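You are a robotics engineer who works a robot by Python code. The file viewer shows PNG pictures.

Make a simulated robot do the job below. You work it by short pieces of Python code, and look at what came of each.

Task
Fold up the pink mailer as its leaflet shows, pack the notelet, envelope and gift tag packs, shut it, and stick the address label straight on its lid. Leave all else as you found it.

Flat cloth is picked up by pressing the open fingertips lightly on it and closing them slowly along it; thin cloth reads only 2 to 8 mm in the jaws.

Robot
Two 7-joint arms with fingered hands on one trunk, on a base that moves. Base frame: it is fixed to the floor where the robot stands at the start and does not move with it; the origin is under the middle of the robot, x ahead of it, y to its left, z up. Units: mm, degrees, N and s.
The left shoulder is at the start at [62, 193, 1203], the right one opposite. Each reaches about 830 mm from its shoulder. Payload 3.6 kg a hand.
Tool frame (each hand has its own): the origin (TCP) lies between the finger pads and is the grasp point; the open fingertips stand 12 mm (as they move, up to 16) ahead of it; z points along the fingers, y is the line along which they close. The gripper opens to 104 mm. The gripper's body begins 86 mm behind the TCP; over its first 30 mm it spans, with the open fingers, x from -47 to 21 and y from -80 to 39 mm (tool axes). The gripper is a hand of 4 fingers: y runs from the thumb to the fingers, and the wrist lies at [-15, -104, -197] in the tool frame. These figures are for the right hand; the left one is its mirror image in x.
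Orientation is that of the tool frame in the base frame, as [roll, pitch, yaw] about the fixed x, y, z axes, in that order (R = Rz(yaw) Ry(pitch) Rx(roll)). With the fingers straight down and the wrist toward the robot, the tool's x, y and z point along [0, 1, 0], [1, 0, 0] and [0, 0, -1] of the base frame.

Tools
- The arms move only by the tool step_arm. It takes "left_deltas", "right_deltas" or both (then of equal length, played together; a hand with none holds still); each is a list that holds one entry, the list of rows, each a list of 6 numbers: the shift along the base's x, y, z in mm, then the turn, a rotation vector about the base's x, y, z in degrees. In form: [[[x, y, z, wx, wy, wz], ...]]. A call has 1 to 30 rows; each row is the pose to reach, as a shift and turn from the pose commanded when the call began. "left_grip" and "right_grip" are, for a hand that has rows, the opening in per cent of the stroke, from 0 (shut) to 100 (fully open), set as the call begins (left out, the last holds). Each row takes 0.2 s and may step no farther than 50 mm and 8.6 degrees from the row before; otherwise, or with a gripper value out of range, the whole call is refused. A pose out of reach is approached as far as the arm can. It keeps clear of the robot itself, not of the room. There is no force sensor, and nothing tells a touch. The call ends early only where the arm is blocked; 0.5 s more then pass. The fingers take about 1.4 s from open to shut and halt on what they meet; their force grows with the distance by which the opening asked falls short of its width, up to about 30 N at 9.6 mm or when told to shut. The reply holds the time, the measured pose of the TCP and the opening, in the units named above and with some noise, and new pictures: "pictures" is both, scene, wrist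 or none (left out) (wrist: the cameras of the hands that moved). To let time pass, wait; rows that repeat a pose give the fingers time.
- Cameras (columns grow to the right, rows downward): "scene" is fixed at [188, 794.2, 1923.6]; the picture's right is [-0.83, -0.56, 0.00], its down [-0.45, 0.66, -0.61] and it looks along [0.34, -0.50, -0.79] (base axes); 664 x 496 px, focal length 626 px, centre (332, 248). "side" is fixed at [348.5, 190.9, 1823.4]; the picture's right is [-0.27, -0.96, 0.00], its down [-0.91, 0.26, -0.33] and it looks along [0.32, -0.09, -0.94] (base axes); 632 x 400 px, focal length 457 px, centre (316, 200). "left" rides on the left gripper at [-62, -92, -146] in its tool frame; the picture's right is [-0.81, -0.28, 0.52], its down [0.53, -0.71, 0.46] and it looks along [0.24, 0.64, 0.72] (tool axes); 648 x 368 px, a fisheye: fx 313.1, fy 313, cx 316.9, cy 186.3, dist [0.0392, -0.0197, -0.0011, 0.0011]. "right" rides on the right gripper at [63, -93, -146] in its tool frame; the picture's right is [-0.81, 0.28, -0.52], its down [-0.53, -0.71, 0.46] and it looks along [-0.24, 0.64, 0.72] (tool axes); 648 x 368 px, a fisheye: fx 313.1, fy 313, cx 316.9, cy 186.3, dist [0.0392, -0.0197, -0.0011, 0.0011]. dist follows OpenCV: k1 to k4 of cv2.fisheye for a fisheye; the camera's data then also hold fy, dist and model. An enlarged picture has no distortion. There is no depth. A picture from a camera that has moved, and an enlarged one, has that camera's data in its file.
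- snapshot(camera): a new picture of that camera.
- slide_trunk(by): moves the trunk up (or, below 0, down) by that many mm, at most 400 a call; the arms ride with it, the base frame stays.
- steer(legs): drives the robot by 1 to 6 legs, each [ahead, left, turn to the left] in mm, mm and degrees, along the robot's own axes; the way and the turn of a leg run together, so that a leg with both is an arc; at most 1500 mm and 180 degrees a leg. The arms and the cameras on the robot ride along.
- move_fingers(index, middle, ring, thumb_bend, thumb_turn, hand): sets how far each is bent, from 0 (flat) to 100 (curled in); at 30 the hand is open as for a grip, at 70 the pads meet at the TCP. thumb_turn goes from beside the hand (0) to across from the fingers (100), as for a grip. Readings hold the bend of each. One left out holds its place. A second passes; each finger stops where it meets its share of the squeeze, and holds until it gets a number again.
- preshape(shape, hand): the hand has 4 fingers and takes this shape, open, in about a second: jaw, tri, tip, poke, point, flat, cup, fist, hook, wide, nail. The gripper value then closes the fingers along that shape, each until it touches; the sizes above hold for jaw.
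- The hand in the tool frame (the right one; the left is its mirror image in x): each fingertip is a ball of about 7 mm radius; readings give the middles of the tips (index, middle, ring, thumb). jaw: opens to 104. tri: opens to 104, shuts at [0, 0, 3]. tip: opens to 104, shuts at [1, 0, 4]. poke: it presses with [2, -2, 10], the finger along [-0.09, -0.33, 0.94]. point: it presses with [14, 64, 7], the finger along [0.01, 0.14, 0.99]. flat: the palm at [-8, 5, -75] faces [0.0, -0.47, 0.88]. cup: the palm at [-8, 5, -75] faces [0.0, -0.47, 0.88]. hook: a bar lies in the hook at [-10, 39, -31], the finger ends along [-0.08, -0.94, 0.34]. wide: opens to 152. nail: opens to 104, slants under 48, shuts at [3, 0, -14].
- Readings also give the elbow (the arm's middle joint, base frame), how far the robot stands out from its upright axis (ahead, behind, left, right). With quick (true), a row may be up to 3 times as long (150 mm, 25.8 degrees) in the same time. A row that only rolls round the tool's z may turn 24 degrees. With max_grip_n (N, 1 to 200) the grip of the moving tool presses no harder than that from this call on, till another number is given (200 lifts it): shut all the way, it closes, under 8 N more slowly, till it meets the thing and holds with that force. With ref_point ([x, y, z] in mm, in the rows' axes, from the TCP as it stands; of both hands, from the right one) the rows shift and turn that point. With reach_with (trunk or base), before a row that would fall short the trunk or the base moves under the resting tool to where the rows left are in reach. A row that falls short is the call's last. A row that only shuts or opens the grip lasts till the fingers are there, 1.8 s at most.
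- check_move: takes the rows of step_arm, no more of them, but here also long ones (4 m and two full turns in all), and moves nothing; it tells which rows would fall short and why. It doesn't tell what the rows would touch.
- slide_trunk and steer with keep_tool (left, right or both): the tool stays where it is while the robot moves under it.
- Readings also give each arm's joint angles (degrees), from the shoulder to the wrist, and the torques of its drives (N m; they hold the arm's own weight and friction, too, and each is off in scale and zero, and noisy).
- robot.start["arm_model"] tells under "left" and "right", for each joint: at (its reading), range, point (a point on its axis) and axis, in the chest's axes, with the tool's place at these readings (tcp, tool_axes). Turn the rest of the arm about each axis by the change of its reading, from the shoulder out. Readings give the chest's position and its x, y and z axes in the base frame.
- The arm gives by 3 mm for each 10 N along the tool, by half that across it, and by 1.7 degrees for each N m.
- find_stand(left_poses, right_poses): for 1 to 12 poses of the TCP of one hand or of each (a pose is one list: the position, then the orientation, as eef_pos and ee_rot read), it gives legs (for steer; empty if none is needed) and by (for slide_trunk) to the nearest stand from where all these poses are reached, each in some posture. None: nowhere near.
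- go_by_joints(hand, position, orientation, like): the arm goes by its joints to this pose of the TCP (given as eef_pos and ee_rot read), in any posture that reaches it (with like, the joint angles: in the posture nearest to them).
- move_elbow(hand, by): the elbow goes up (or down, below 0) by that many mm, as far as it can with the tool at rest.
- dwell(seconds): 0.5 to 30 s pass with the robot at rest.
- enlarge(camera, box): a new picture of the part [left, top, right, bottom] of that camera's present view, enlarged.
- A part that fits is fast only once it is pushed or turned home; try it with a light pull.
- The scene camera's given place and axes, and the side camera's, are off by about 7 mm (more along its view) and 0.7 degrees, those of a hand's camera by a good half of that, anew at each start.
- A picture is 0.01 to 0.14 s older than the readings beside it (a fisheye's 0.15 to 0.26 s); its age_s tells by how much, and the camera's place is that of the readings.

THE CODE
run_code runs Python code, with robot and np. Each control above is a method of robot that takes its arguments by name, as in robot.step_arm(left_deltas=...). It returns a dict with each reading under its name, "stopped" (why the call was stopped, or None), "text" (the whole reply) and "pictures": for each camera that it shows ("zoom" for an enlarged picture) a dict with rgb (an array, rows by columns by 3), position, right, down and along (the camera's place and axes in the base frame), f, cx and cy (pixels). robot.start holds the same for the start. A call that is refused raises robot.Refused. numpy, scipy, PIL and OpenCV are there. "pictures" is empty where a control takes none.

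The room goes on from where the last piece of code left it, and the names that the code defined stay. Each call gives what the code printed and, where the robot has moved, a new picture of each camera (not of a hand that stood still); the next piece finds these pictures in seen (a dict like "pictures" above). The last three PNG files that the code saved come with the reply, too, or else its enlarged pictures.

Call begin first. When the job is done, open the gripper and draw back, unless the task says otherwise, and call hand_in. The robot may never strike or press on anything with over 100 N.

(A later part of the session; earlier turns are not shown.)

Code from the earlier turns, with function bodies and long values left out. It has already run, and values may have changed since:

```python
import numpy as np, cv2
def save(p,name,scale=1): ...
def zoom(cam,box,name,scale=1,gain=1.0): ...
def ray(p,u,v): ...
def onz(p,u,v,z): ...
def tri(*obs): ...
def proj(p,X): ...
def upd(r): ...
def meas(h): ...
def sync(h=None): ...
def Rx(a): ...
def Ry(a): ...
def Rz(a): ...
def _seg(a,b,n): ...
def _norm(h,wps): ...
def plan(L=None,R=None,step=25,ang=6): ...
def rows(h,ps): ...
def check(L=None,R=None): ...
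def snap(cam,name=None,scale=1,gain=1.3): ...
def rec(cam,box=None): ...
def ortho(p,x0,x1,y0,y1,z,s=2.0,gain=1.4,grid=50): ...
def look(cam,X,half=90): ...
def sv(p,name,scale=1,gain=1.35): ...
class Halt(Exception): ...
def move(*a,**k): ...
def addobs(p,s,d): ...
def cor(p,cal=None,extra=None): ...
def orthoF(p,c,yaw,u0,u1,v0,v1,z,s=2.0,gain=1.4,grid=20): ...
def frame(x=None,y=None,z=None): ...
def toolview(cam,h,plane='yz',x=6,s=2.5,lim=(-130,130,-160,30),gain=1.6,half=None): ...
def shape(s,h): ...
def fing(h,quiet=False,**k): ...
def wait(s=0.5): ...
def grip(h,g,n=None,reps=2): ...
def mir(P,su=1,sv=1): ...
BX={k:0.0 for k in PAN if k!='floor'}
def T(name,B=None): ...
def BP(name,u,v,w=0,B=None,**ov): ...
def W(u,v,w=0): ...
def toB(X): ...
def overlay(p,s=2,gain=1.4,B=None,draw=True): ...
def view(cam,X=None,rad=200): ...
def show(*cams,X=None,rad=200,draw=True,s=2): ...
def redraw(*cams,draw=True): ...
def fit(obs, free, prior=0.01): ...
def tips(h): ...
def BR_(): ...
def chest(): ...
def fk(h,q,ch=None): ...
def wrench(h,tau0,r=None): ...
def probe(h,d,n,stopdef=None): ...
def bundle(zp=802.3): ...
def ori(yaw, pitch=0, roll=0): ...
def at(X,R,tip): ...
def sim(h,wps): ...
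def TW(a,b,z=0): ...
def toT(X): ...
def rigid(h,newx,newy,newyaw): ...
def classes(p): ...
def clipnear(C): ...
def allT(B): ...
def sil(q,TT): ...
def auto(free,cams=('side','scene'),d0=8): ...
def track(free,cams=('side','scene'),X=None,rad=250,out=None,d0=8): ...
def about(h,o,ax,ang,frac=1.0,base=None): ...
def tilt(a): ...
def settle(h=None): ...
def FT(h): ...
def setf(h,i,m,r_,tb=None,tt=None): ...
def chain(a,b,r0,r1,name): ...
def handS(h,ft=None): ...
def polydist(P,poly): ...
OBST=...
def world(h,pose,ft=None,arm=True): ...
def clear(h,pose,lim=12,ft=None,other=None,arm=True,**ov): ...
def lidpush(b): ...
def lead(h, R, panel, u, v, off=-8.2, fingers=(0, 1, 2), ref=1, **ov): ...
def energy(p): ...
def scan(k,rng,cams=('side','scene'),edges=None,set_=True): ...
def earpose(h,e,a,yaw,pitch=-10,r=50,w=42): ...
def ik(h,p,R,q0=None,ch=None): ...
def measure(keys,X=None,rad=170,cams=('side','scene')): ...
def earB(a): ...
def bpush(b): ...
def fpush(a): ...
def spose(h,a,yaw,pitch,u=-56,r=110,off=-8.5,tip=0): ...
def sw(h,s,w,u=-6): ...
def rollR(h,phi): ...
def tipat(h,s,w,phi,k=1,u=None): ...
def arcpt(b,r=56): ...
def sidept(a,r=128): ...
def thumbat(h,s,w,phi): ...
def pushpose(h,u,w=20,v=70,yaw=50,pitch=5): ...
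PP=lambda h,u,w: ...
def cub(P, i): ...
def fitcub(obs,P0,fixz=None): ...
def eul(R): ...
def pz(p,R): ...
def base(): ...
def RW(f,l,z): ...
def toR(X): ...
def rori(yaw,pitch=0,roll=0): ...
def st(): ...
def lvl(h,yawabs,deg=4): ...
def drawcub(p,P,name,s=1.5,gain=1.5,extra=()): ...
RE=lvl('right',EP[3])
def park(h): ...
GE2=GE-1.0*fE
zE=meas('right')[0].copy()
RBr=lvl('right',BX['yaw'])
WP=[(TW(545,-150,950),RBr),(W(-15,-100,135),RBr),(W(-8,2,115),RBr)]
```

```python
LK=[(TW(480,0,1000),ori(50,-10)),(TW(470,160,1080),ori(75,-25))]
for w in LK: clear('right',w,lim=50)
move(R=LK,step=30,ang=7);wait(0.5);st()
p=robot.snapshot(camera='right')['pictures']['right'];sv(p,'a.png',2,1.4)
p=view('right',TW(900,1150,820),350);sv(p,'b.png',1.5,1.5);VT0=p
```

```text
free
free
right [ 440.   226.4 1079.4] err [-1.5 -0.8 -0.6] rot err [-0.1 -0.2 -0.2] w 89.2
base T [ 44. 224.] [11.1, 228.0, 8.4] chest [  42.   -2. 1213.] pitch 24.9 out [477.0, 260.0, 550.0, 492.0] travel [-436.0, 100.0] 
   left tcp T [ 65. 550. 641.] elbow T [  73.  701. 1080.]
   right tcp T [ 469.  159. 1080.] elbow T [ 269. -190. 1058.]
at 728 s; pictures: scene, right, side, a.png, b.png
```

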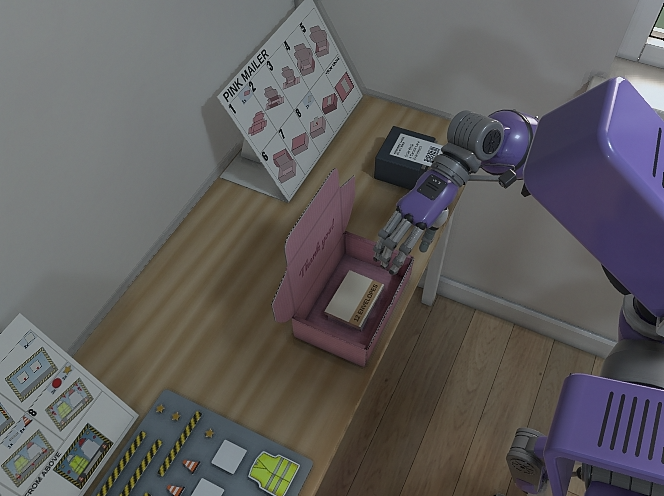

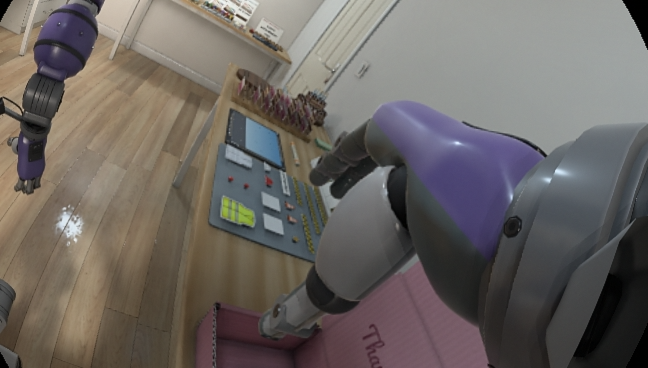

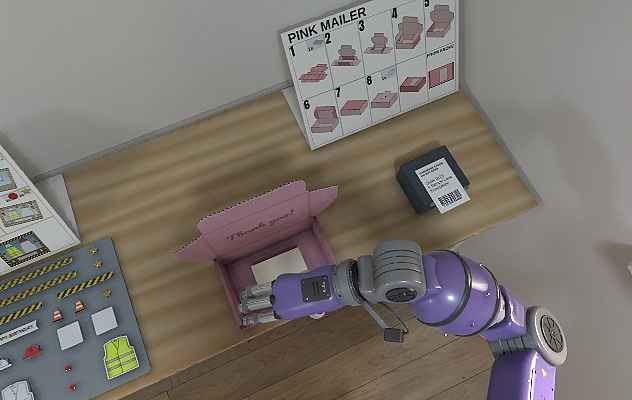

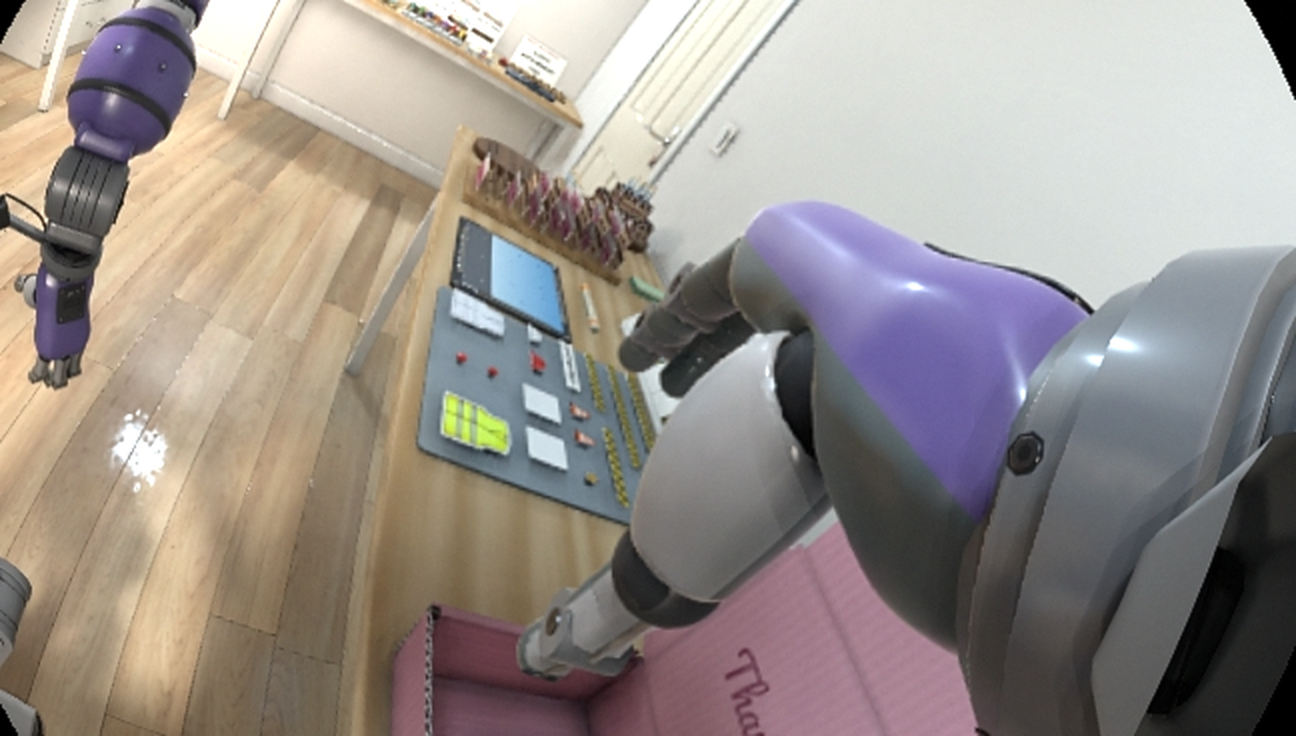

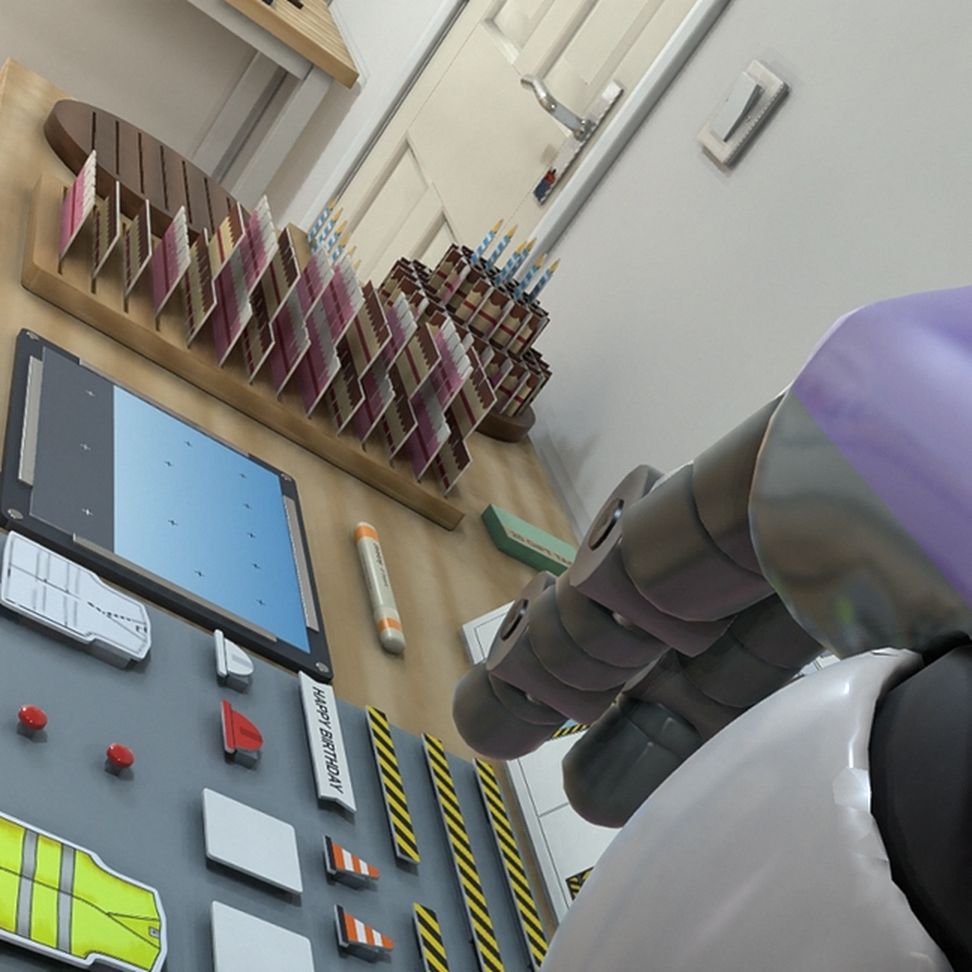

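```python
q=cor(VT0)
for nm,px,z in(('tag front-right bottom',(498,549),800.3),('tag front-left top',(492,503),818),('rack right back',(455,530),800.3),('rack right front',(22,287),800.3),('leaflet left front',(462,626),800.3),('table left front',(10,58),800.3),('pen',(395,650),805),('pen2',(363,525),805),('tablet BR',(333,682),805),('tablet BL',(293,470),805),('tablet FL',(25,327),805)):
    print(nm,toT(onz(q,px[0]/1.5,px[1]/1.5,z)).round(0))
upd(robot.steer(legs=[[0,740,0]]));sync();st()
p=view('right',TW(950,1150,820),300);sv(p,'b.png',1.5,1.5);VT1=p
```

```text
tag front-right bottom [ 921. 1141.  800.]
tag front-left top [ 911. 1178.  818.]
rack right back [ 877. 1128.  800.]
rack right front [ 521. 1114.  800.]
leaflet left front [848. 963. 800.]
table left front [ 487. 1638.  800.]
pen [773. 866. 805.]
pen2 [ 773. 1027.  805.]
tablet BR [718. 788. 805.]
tablet BL [ 720. 1053.  805.]
tablet FL [ 524. 1039.  805.]
base T [ 47. 958.] [-94.3, 954.9, 8.1] chest [  43.    6. 1213.] pitch 24.9 out [477.0, 260.0, 550.0, 491.0] travel [-436.0, 101.0] 
   left tcp T [  69. 1291.  642.] elbow T [  77. 1442. 1081.]
   right tcp T [ 470.  897. 1078.] elbow T [ 267.  549. 1055.]
at 735 s; pictures: scene, right, left, side, b.png
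```

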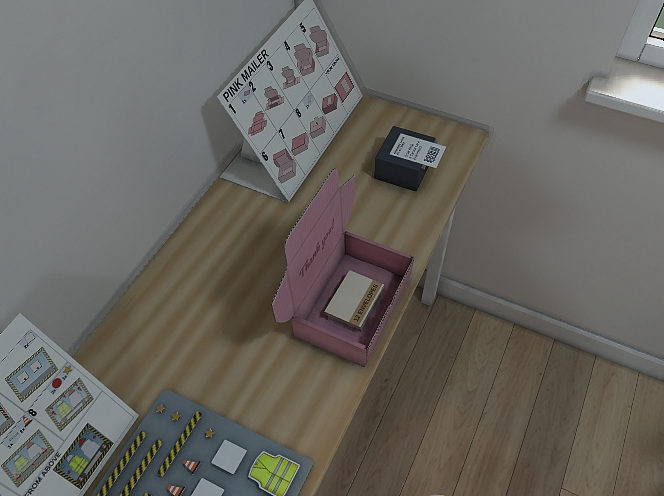

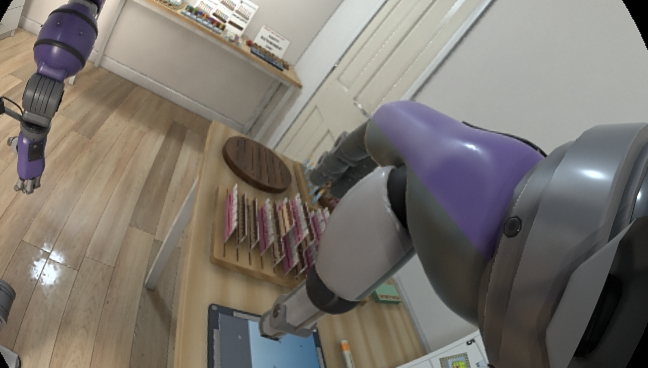

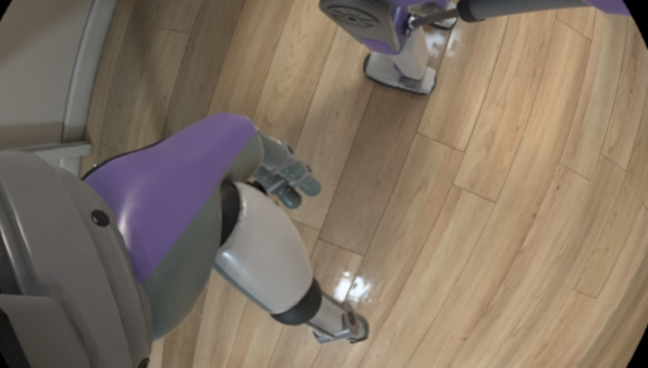

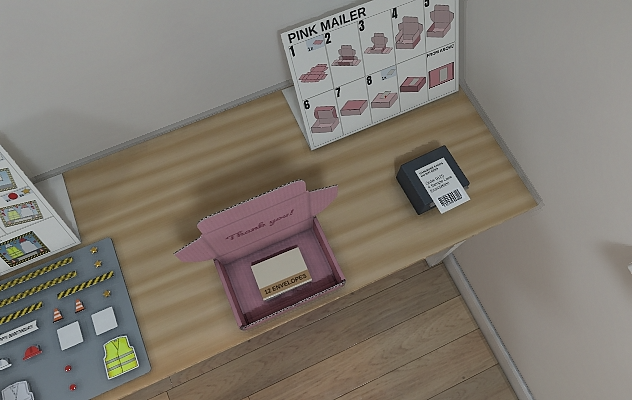

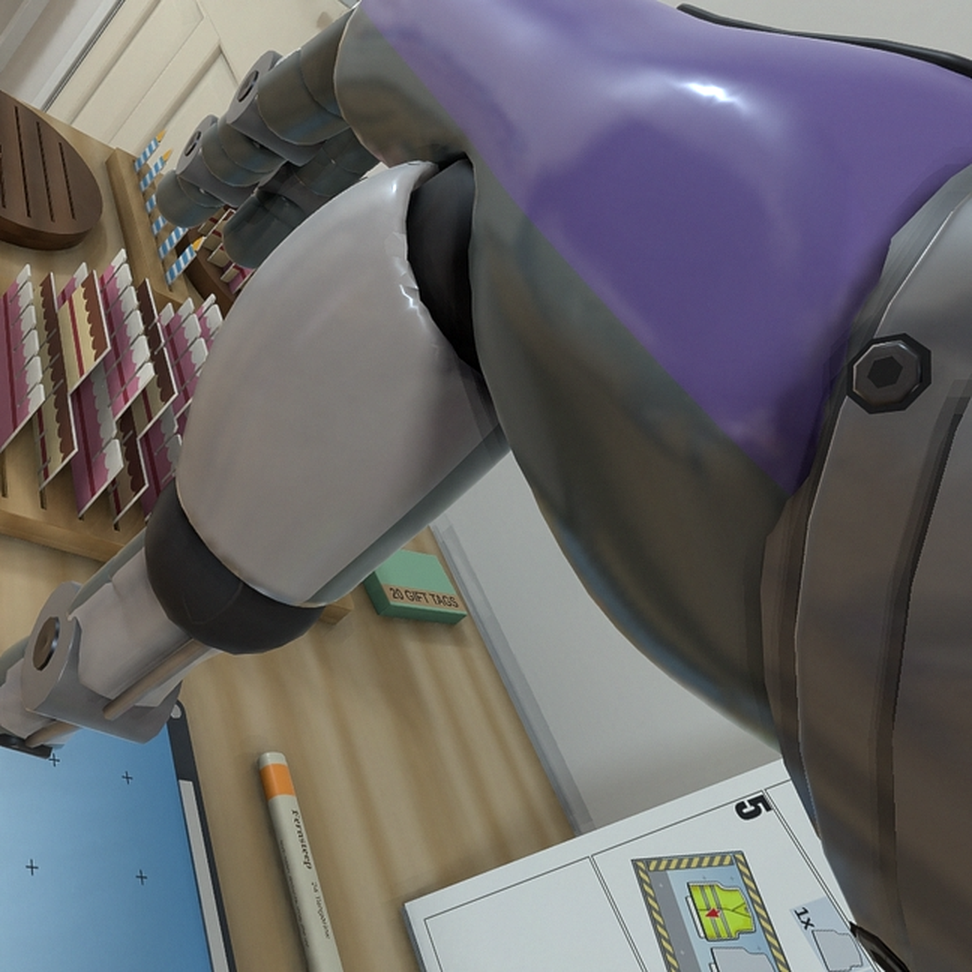

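```python
OBST['leafL']=((843,1030),(525,968),(800,1110));OBST['rack']=((515,882),(1108,1350),(800,940))
TG=TW(960,1165,815)
move(R=[(TW(600,930,1060),rori(20,-15))],step=30,ang=7);wait(0.6)
VT1=view('right',TG,190);sv(VT1,'a.png',1.5,1.6)
p=robot.snapshot(camera='right')['pictures']['right'];sv(p,'c.png',2,1.4)
upd(robot.steer(legs=[[60,200,0]]));sync();st();wait(0.6)
VT2=view('right',TG,190);sv(VT2,'b.png',1.5,1.6)
```

```text
right [ 458.  1006.6 1059.6] err [ 0.8 -1.3 -0.4] rot err [ 0.2  0.  -0.2] w 89.2
base T [ 106. 1162.] [-65.7, 1165.4, 8.3] chest [  43.   -2. 1213.] pitch 24.9 out [625.0, 260.0, 550.0, 386.0] travel [-436.0, 101.0] 
   left tcp T [ 131. 1489.  642.] elbow T [ 138. 1642. 1079.]
   right tcp T [ 663. 1128. 1059.] elbow T [ 417.  848. 1061.]
at 741 s; pictures: scene, right, left, side, a.png, c.png, b.png
```

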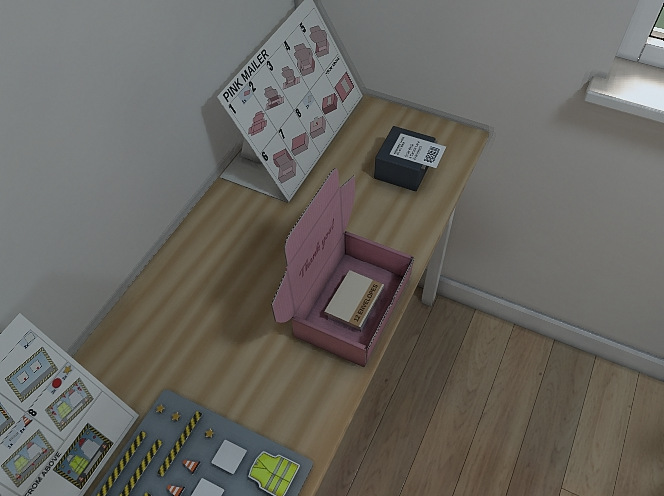

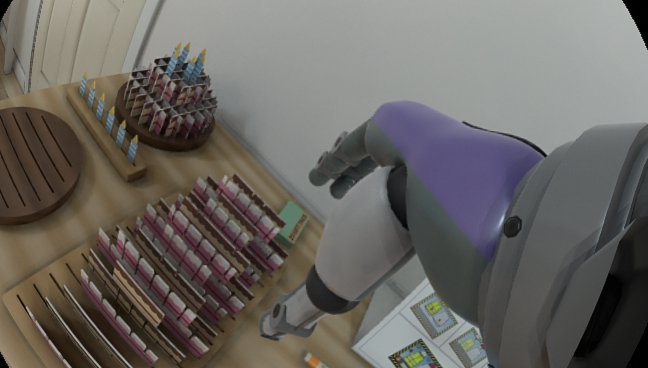

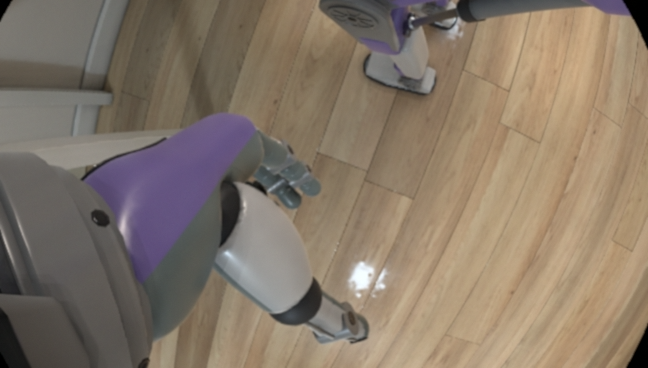

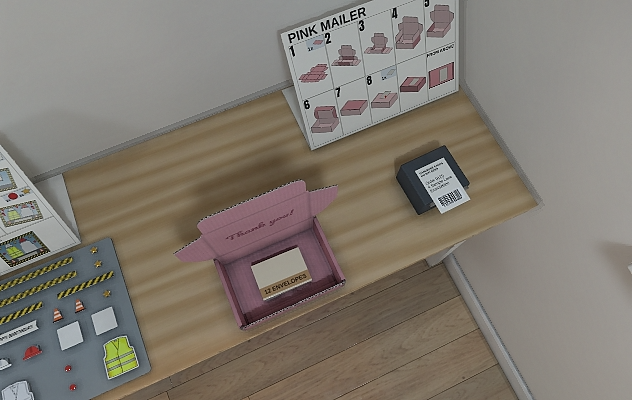

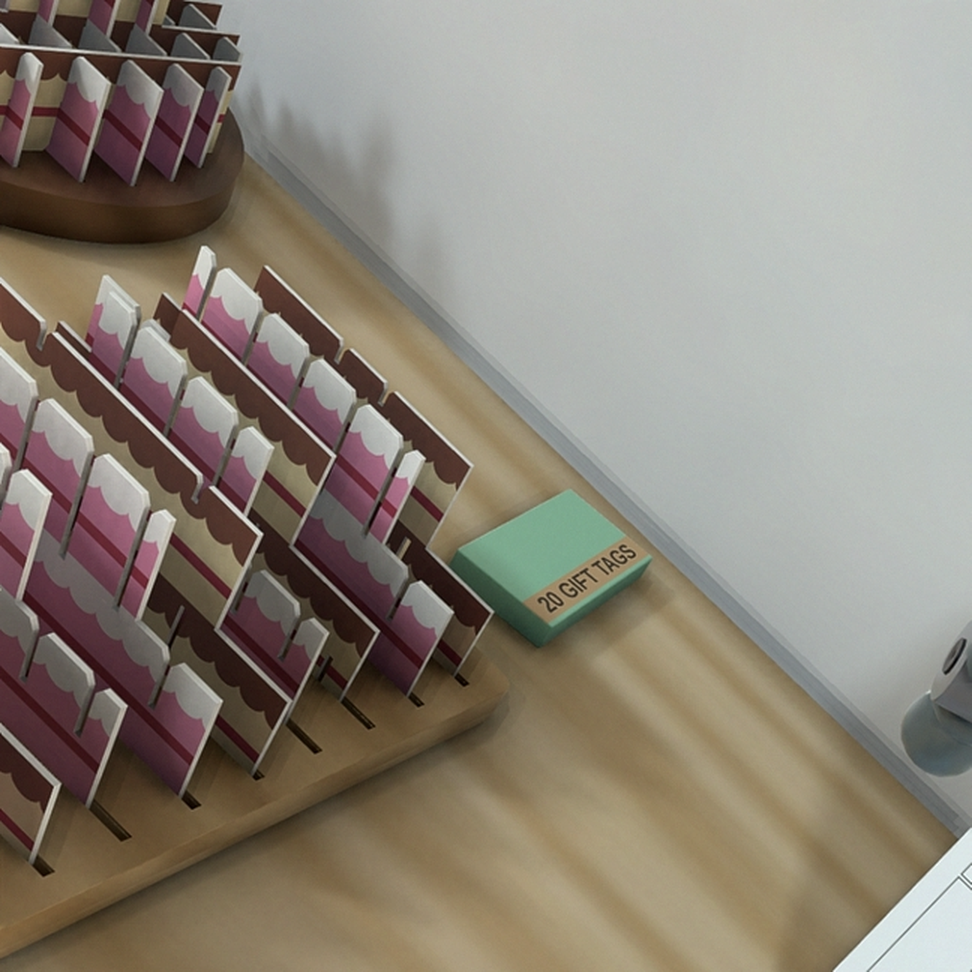

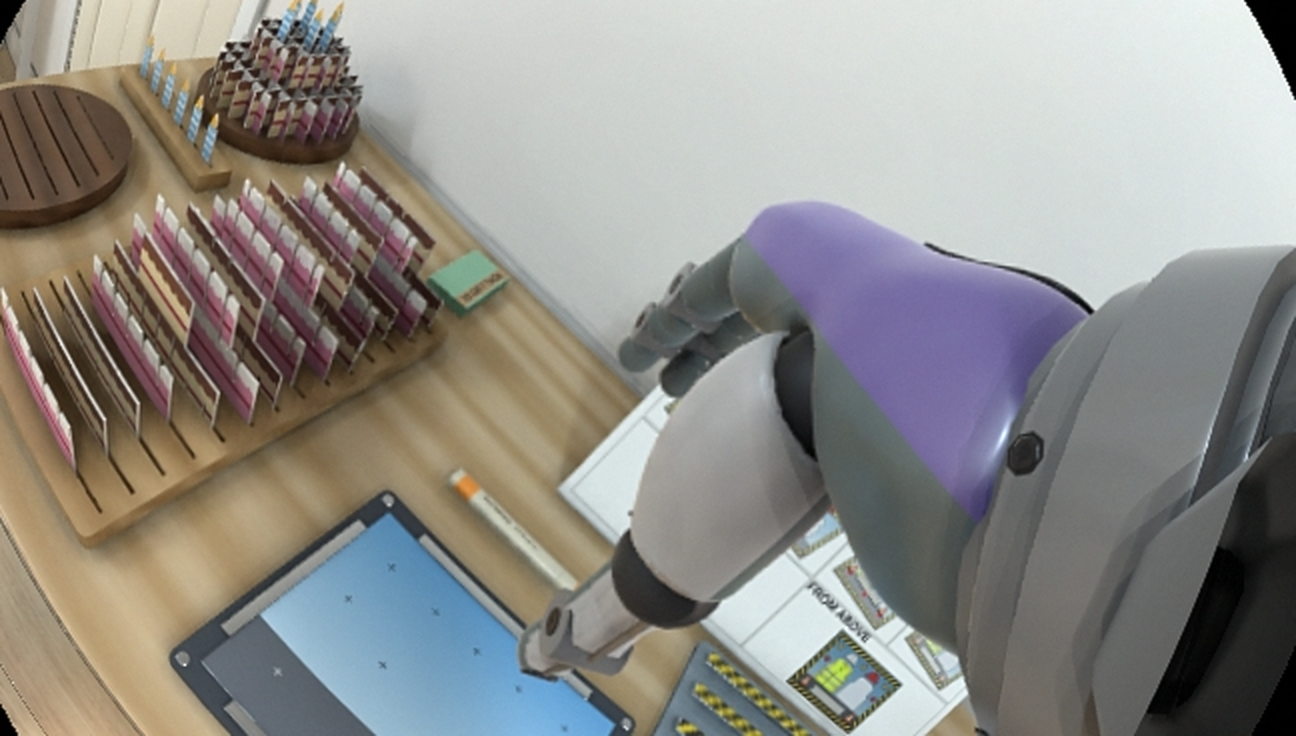

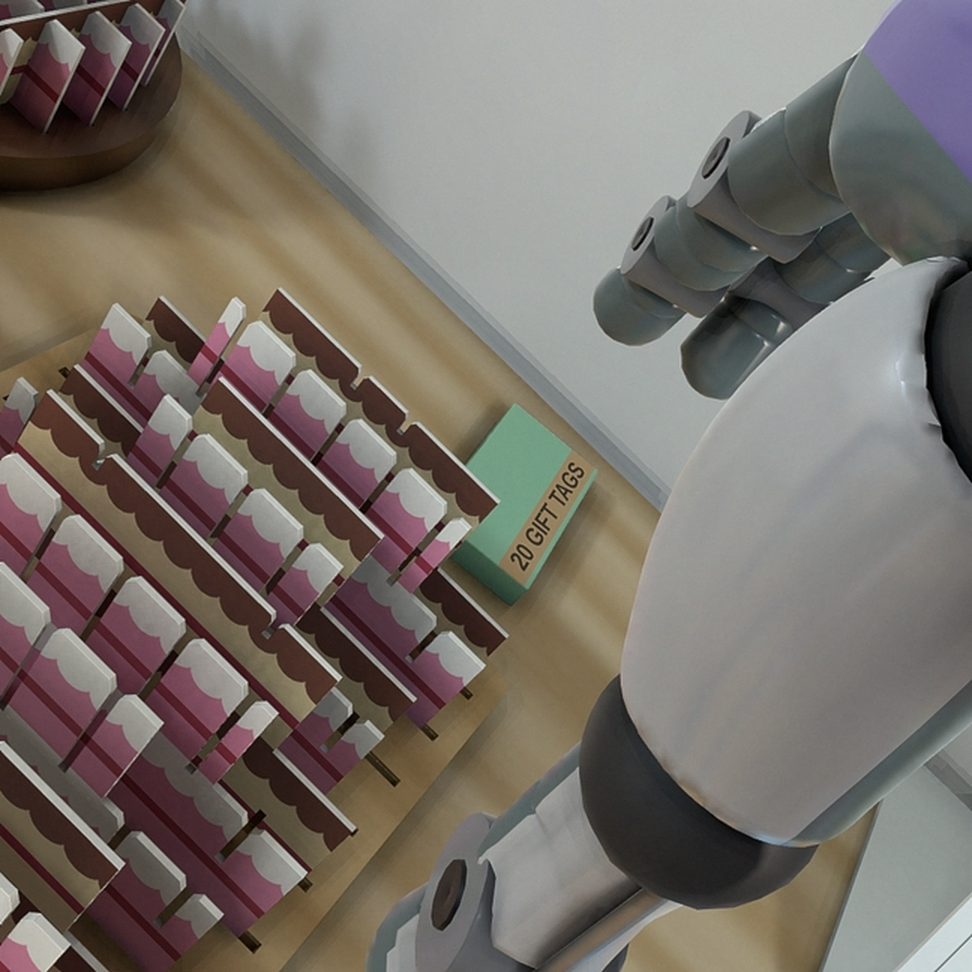

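```python
a,b=VT1,VT2
c0=TW(960,1165,800)
TP=fitcub([(a,1.5,'BLt',570,489),(a,1.5,'BRt',652,556),(a,1.5,'FRt',552,628),(a,1.5,'FLt',456,551),(a,1.5,'FRb',539,646),(a,1.5,'BRb',641,577),
 (b,1.5,'BLt',515,404),(b,1.5,'BRt',597,470),(b,1.5,'FRt',528,590),(b,1.5,'FRb',510,604)],[c0[0],c0[1],800,8,80,55,18])
print([toT(cub(TP,i)).round(0).tolist() for i in('BLt','BRt','FRt','FLt')])
for nm,p1,p2 in(('card top right',(473,464),(499,503)),('card top left',(266,265),(280,288)),('low card',(494,614),(508,637)),('brown2',(334,456),(383,538)),('brown3',(262,536),(340,678)),('pink top left',(206,246),(237,298))):
    X,e=tri((cor(a),p1[0]/1.5,p1[1]/1.5),(cor(b),p2[0]/1.5,p2[1]/1.5));print(nm,toT(X).round(0),np.round(e,1))
for p,px in((a,(250,155)),(a,(955,840)),(b,(190,50)),(b,(660,512))): print('wall',toT(onz(cor(p),px[0]/1.5,px[1]/1.5,800.3)).round(0))
print('leaf base',toT(onz(cor(b),878/1.5,805/1.5,800.3)).round(0),toT(onz(cor(b),820/1.5,970/1.5,800.3)).round(0))
```

```text
cub [ 775.2 1281.8  802.3   16.3   89.9   48.7   11.9] T [ 954.8 1154.3  802.3] res [-1.  1. -1.  2. -2. -0.  1. -0. -1.  1. -1. -1.  1. -2.  1. -0.  0. -1.  3.  0.]
[[996.0, 1185.0, 814.0], [1003.0, 1136.0, 814.0], [914.0, 1124.0, 814.0], [907.0, 1172.0, 814.0]]
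card top right [ 850. 1153.  892.] [0.9 0.9]
card top left [ 850. 1255.  892.] [0.5 0.5]
low card [ 851. 1120.  850.] [0.5 0.5]
brown2 [ 803. 1170.  891.] [0.5 0.5]
brown3 [ 757. 1149.  889.] [0.5 0.5]
pink top left [ 821. 1255.  902.] [0.4 0.4]
wall [1033. 1432.  800.]
wall [1031.  944.  800.]
wall [1035. 1425.  800.]
wall [1031. 1100.  800.]
leaf base [987. 942. 800.] [890. 942. 800.]
at 741 s; pictures: none, as the robot has not moved
```

```python
OBST['rack']=((515,880),(1108,1300),(800,820));OBST['cards']=((530,855),(1115,1290),(800,905));OBST['cake']=((830,1031),(1370,1600),(800,980))
OBST['backwall']=((1030,1100),(-490,1700),(700,2000))
move(R=[(RW(450,-200,1030),rori(40,0))]+park('right'),step=35,ang=7)
RT=lvl('left',TP[3]-90,3);GT=np.array([TP[0],TP[1],812.])-5*Rz(TP[3]).apply([1,0,0])
r=robot.find_stand(left_poses=[pz(GT,RT),pz(GT+[0,0,130],RT)]);print(r['text'])
o=toT(base()[0]);q0=np.array([80,25,-40,70,60,-60,-40.])
for ab in((335,1100),(335,1200),(360,1150),(380,1150)):
  for dz,da in((0,0),(-80,19)):
    dlt=TW(ab[0]+da,ab[1],dz)-TW(o[0],o[1],0)
    for z in(0,130):
        q,e=ik('left',GT-dlt+[0,0,z],RT,q0);print(ab,dz,z,q.round(0),round(e,1),'elbow',toT(fk('left',q)[2][3]+dlt).round(0))
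```

```text
right [ -0.3 840.3 639.6] err [-2.1 -1.7 -0.4] rot err [-0.1  0.2  0. ] w 89.2
legs: [[300.0, -75.0, 0.0]]
by: -100.0
(335, 1100) 0 0 [ 84.   6. -38.  30.  72. -75. -76.] 0.0 elbow [ 681. 1306. 1066.]
(335, 1100) 0 130 [ 90.  14. -40.  52.  76. -86. -57.] 0.0 elbow [ 688. 1346. 1093.]
(335, 1100) -80 0 [ 83.  16. -42.  57.  76. -82. -57.] 0.0 elbow [ 689. 1357.  980.]
(335, 1100) -80 130 [ 94.  17. -40.  63.  80. -93. -46.] 0.0 elbow [ 711. 1364. 1036.]
(335, 1200) 0 0 [ 91.  -9. -36.  11.  68. -66. -77.] 3.6 elbow [ 688. 1324. 1103.]
(335, 1200) 0 130 [ 93.   1. -42.  43.  71. -81. -53.] 0.0 elbow [ 697. 1376. 1106.]
(335, 1200) -80 0 [ 86.   4. -44.  49.  71. -77. -52.] 0.0 elbow [ 702. 1389.  990.]
(335, 1200) -80 130 [ 97.   5. -43.  56.  74. -88. -42.] 0.0 elbow [ 722. 1397. 1046.]
(360, 1150) 0 0 [ 79.   7. -43.  45.  71. -73. -63.] 0.0 elbow [ 690. 1359. 1039.]
(360, 1150) 0 130 [ 87.  12. -43.  61.  75. -84. -48.] 0.0 elbow [ 708. 1387. 1077.]
(360, 1150) -80 0 [ 80.  14. -45.  66.  74. -80. -48.] 0.0 elbow [ 709. 1398.  967.]
(360, 1150) -80 130 [ 92.  15. -42.  71.  78. -90. -38.] 0.0 elbow [ 735. 1402. 1024.]
(380, 1150) 0 0 [ 75.  11. -45.  56.  72. -73. -58.] 0.0 elbow [ 698. 1380. 1023.]
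(380, 1150) 0 130 [ 84.  15. -44.  70.  75. -84. -43.] 0.0 elbow [ 719. 1403. 1066.]
(380, 1150) -80 0 [ 78.  17. -46.  73.  74. -79. -44.] 0.0 elbow [ 720. 1413.  958.]
(380, 1150) -80 130 [ 90.  18. -43.  78.  79. -90. -33.] 0.0 elbow [ 749. 1415. 1016.]
at 746 s; pictures: scene, right, side
```

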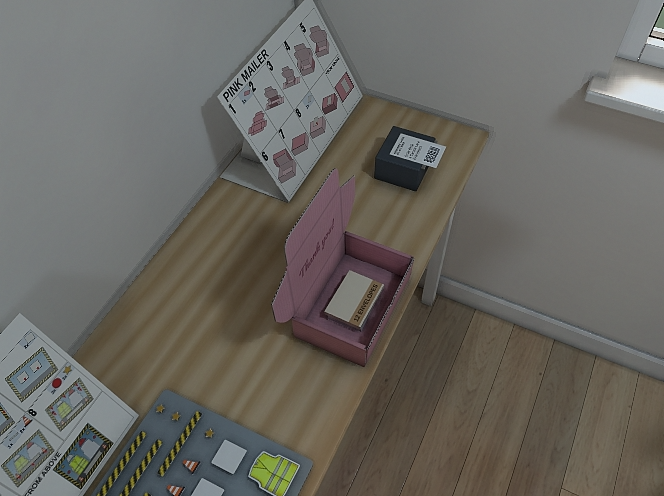

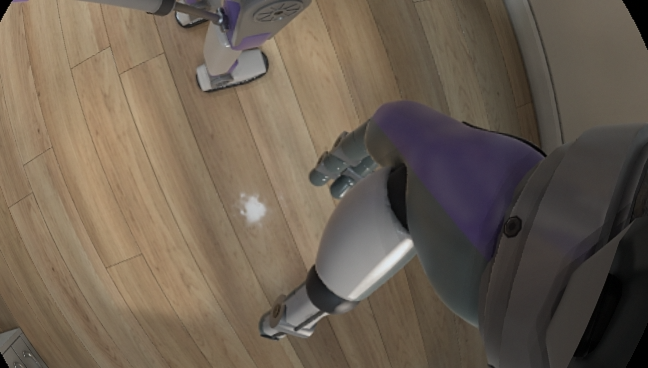

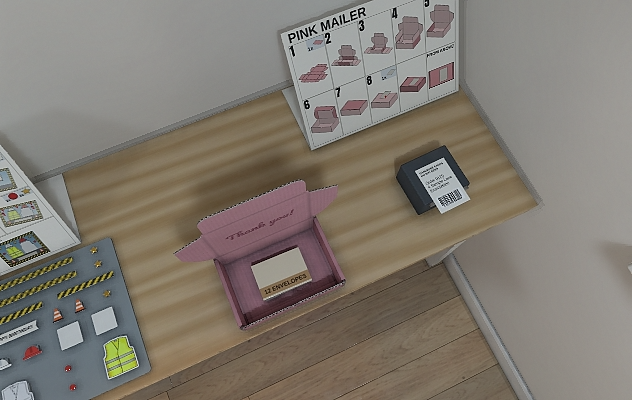

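```python
UL=park('left')[1::-1]+[(RW(400,220,1010),rori(-65,0)),(TW(640,1205,1010),RT)]
for w in UL: clear('left',w,lim=60)
sim('left',UL);r=check(L=UL)
if 'every row' in r['text']:
    move(L=UL,step=35,ang=7);grip('left',66,200,3);st()
```

```text
free
free
free
free
[ 18.  87. -49. 134.  40. -49.  12.] 0.0 elbow [ -58.9 1674.4 1162. ] wrist [  93.7 1505.7  983. ]
[ 36.  92. -32. 132.  87. -47. -22.] 0.0 elbow [ -48.1 1678.1 1204.3] wrist [ 191.2 1543.6 1112.4]
[ 60.  74. -28. 125.  98. -70. -23.] 0.0 elbow [   5.6 1670.  1140.3] wrist [ 253.6 1536.7 1207.2]
[ 90.  28. -49.  85.  87. -85. -33.] 0.0 elbow [ 217.7 1527.8 1101. ] wrist [ 451.4 1393.2 1206.2]
every row is in reach
left fingertips at the last pose, as now bent (base frame): [[462.0, 1238.0, 1006.0], [479.0, 1243.0, 1005.0], [495.0, 1247.0, 1008.0], [440.0, 1335.0, 1007.0]]
left [ 456.1 1287.2 1010.9] err [-0.3  1.4  0.9] rot err [0.2 0.5 0. ] w 85.3
left w 70.3 [44.0, 44.0, 43.0, 42.0, 99.0] [[-6.3, 40.5, 4.4], [11.2, 40.6, 4.1], [28.3, 41.8, -0.1], [0.1, -42.7, 3.0]] 
base T [ 106. 1163.] [-65.6, 1165.7, 8.3] chest [  44.    0. 1215.] pitch 24.8 out [596.0, 260.0, 389.0, 549.0] travel [-436.0, 101.0] 
   left tcp T [ 640. 1206. 1010.] elbow T [ 438. 1471. 1092.]
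   right tcp T [123. 831. 640.] elbow T [ 120.  687. 1079.]
at 753 s; pictures: scene, left, side
```

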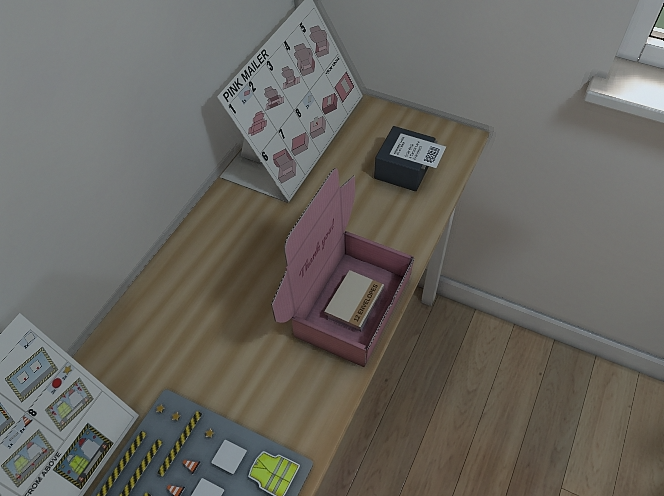

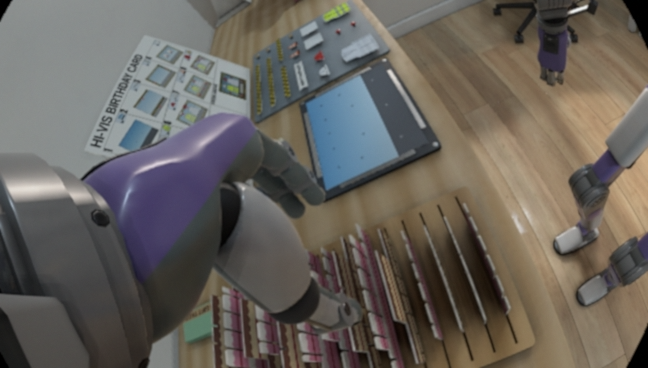

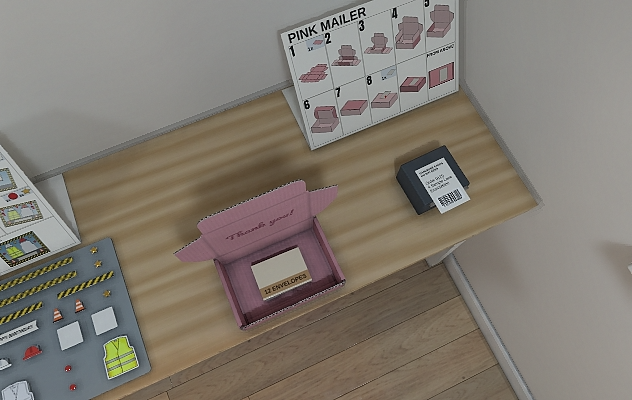

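```python
PB=[(RW(-130,-330,670),rori(20,58))]
sim('right',PB);r=check(R=PB)
if 'every row' in r['text']: move(R=PB,step=30)
X,rr,nm,e=world('right',meas('right'));F=np.array([toR(x) for x in X]);i=np.argmax(F[:,0]+rr);print('front',F[i].round(0),rr[i],nm[i]);st()
```

```text
[-17.  69. -55. 115.  11. -52.  51.] 0.0 elbow [ -13.6  692.5 1097.5] wrist [-40.9 860.2 863.2]
every row is in reach
right fingertips at the last pose, as now bent (base frame): [[-130.0, 838.0, 624.0], [-122.0, 822.0, 624.0], [-111.0, 810.0, 626.0], [-175.0, 806.0, 713.0]]
right [-147.8  823.1  670.7] err [-1.2  2.7  0.7] rot err [ 0.3 -0.1  0.3] w 89.2
front [ -20. -389.  981.] 66.0 forearm
base T [ 106. 1163.] [-65.6, 1165.7, 8.3] chest [  44.    0. 1215.] pitch 24.8 out [596.0, 260.0, 389.0, 549.0] travel [-436.0, 101.0] 
   left tcp T [ 640. 1206. 1010.] elbow T [ 438. 1471. 1092.]
   right tcp T [-26. 836. 671.] elbow T [  83.  686. 1098.]
at 754 s; pictures: scene, right, side
```

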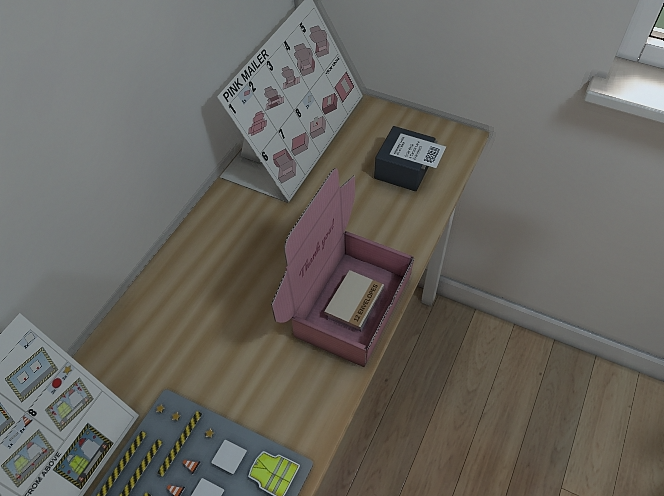

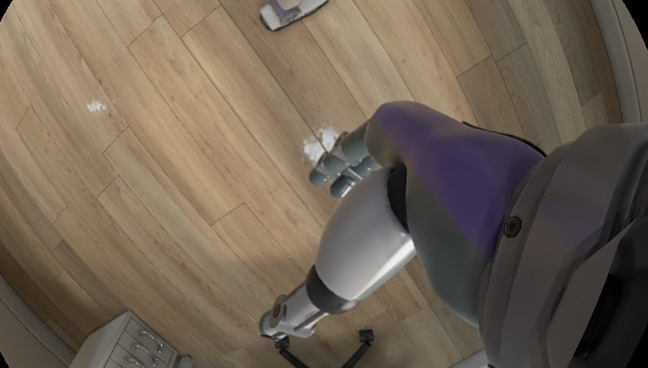

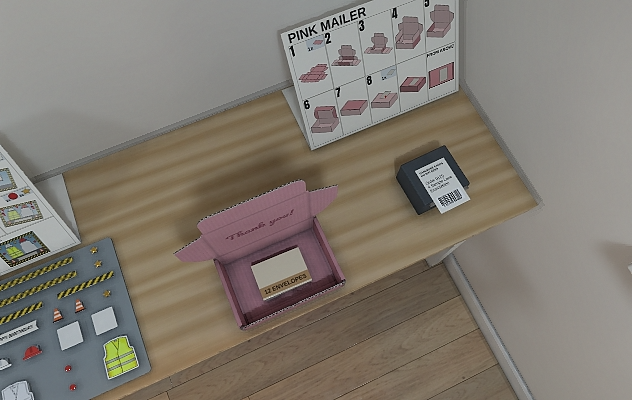

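```python
upd(robot.slide_trunk(by=-30));sync()
upd(robot.steer(legs=[[240,-53,0]]));sync();st();wait(0.5)
for z in(150,100,50,0): clear('left',(GT+[0,0,z],RT),lim=45)
sim('left',[(GT+[0,0,150],RT),(GT,RT)]);r=check(L=[(GT+[0,0,150],RT),(GT,RT)])
p=view('left',GT,170);drawcub(p,TP,'a.png',extra=list(tips('left'))+[TW(1030,b_,800.3) for b_ in range(1000,1300,20)])
```

```text
base T [ 347. 1110.] [180.1, 1149.3, 8.2] chest [  52.   -4. 1178.] pitch 28.0 out [596.0, 260.0, 373.0, 547.0] travel [-403.0, 133.0] 
   left tcp T [ 879. 1152.  979.] elbow T [ 682. 1401. 1036.]
   right tcp T [213. 778. 639.] elbow T [ 310.  638. 1072.]
backwall:wrist 19
backwall:wrist 19
backwall:wrist 19 | cake:forearm 21
table:middle3 0 | cake:forearm 7 | backwall:wrist 19 | cards:forearm 41
[ 94.  16. -39.  62.  77. -91. -48.] 0.0 elbow [ 498.7 1452.5 1066.4] wrist [ 765.5 1387.8 1158.2]
[ 84.  13. -41.  50.  74. -78. -63.] 0.0 elbow [ 479.7 1433.5 1013. ] wrist [ 765.5 1387.8 1008.2]
every row is in reach
left fingertips at the last pose, as now bent (base frame): [[775.0, 1239.0, 809.0], [791.0, 1244.0, 808.0], [808.0, 1248.0, 811.0], [758.0, 1321.0, 809.0]]
at 758 s; pictures: scene, right, left, side, a.png
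```

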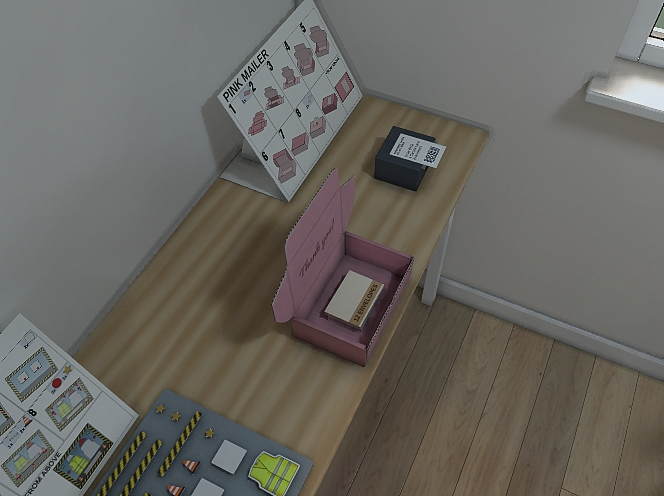

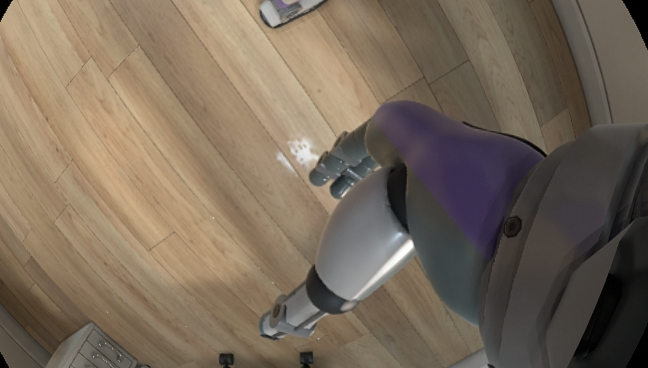

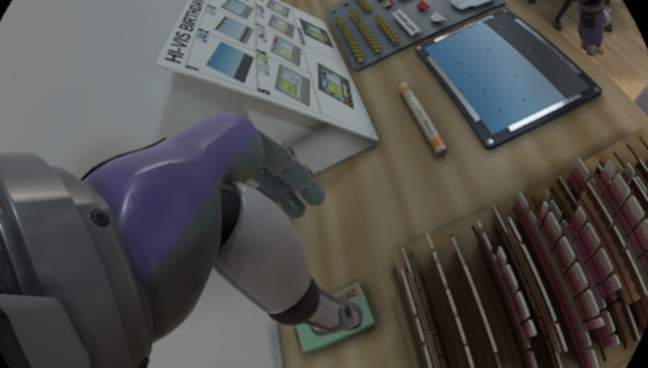

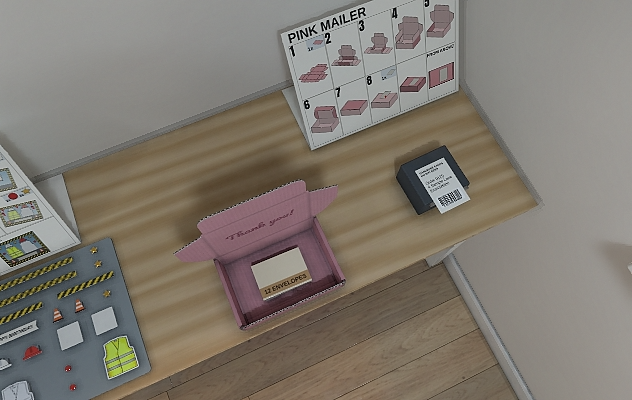

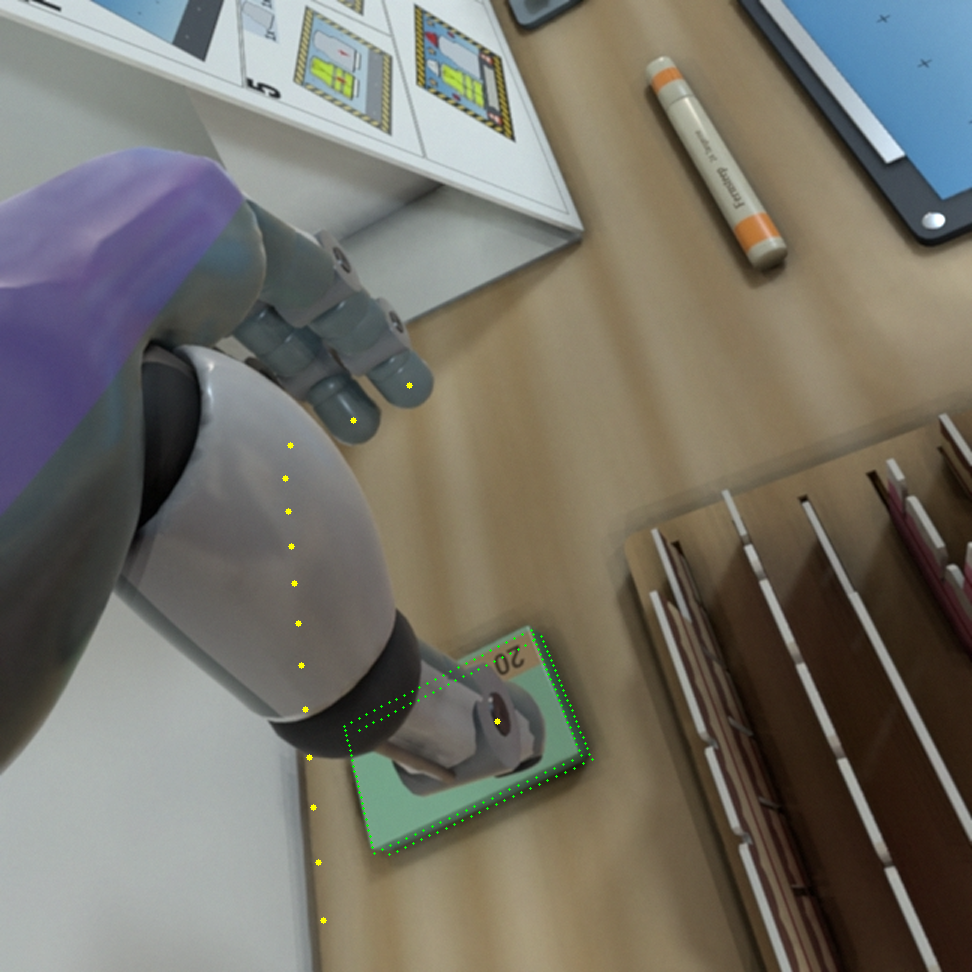

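```python
print('cake base right edge',toT(onz(cor(VT1),130/1.5,243/1.5,800.3)).round(0),toT(onz(cor(VT2),30/1.5,190/1.5,800.3)).round(0))
X,e=tri((cor(VT1),86/1.5,57/1.5),(cor(VT2),57/1.5,20/1.5));print('cake tier',toT(X).round(0),e)
OBST['cake']=((830,1031),(1370,1600),(800,885));OBST['cake2']=((860,1031),(1420,1600),(800,990))
RT=lvl('left',TP[3]-90,-1)
for z in(130,0): clear('left',(GT+[0,0,z],RT),lim=60)
move(L=[(GT+[0,0,150]-25*Rz(TP[3]).apply([1,0,0]),RT)],step=15);move(L=[(GT+[0,0,120],RT)],step=8);st()
move(L=[(GT+[0,0,35],RT)],step=10);wait(0.5);st()
p=view('left',GT,110);drawcub(p,TP,'a.png',extra=list(tips('left'))+[TW(1030,b_,800.3) for b_ in range(1000,1300,20)])
print([toT(t).round(1) for t in tips('left')])
```

```text
cake base right edge [ 919. 1374.  800.] [ 892. 1378.  800.]
cake tier [ 901. 1403.  866.] [0.680700217915656, 0.6807002179160709]
backwall:palm 32
table:index3 0 | backwall:palm 32 | cards:forearm 37 | rack:thumb2 54 | cake2:forearm 56
left [ 746.6 1273.9  961.4] err [ 0.2  0.5 -0.6] rot err [-0.1  0.3  0.1] w 70.7
left [ 769.4 1281.3  931.8] err [-1.   0.9 -0.2] rot err [ 0.1 -0.1  0.1] w 70.7
base T [ 347. 1110.] [180.6, 1149.3, 8.2] chest [  51.   -4. 1178.] pitch 28.0 out [655.0, 260.0, 344.0, 547.0] travel [-403.0, 133.0] 
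   left tcp T [ 949. 1155.  932.] elbow T [ 695. 1374. 1044.]
   right tcp T [213. 778. 639.] elbow T [ 310.  638. 1072.]
left [ 769.4 1279.9  846.4] err [-1.  -0.5 -0.6] rot err [0.1 0.1 0.1] w 70.7
base T [ 347. 1110.] [180.6, 1149.3, 8.2] chest [  51.   -4. 1178.] pitch 28.0 out [653.0, 260.0, 337.0, 547.0] travel [-403.0, 133.0] 
   left tcp T [ 949. 1153.  846.] elbow T [ 677. 1365. 1012.]
   right tcp T [213. 778. 639.] elbow T [ 310.  638. 1072.]
[array([ 948.4, 1111.8,  842. ]), array([ 965.7, 1114.1,  842.6]), array([ 982.8, 1115.3,  847.1]), array([ 943.8, 1194. ,  843.4])]
at 764 s; pictures: scene, left, side, a.png
```

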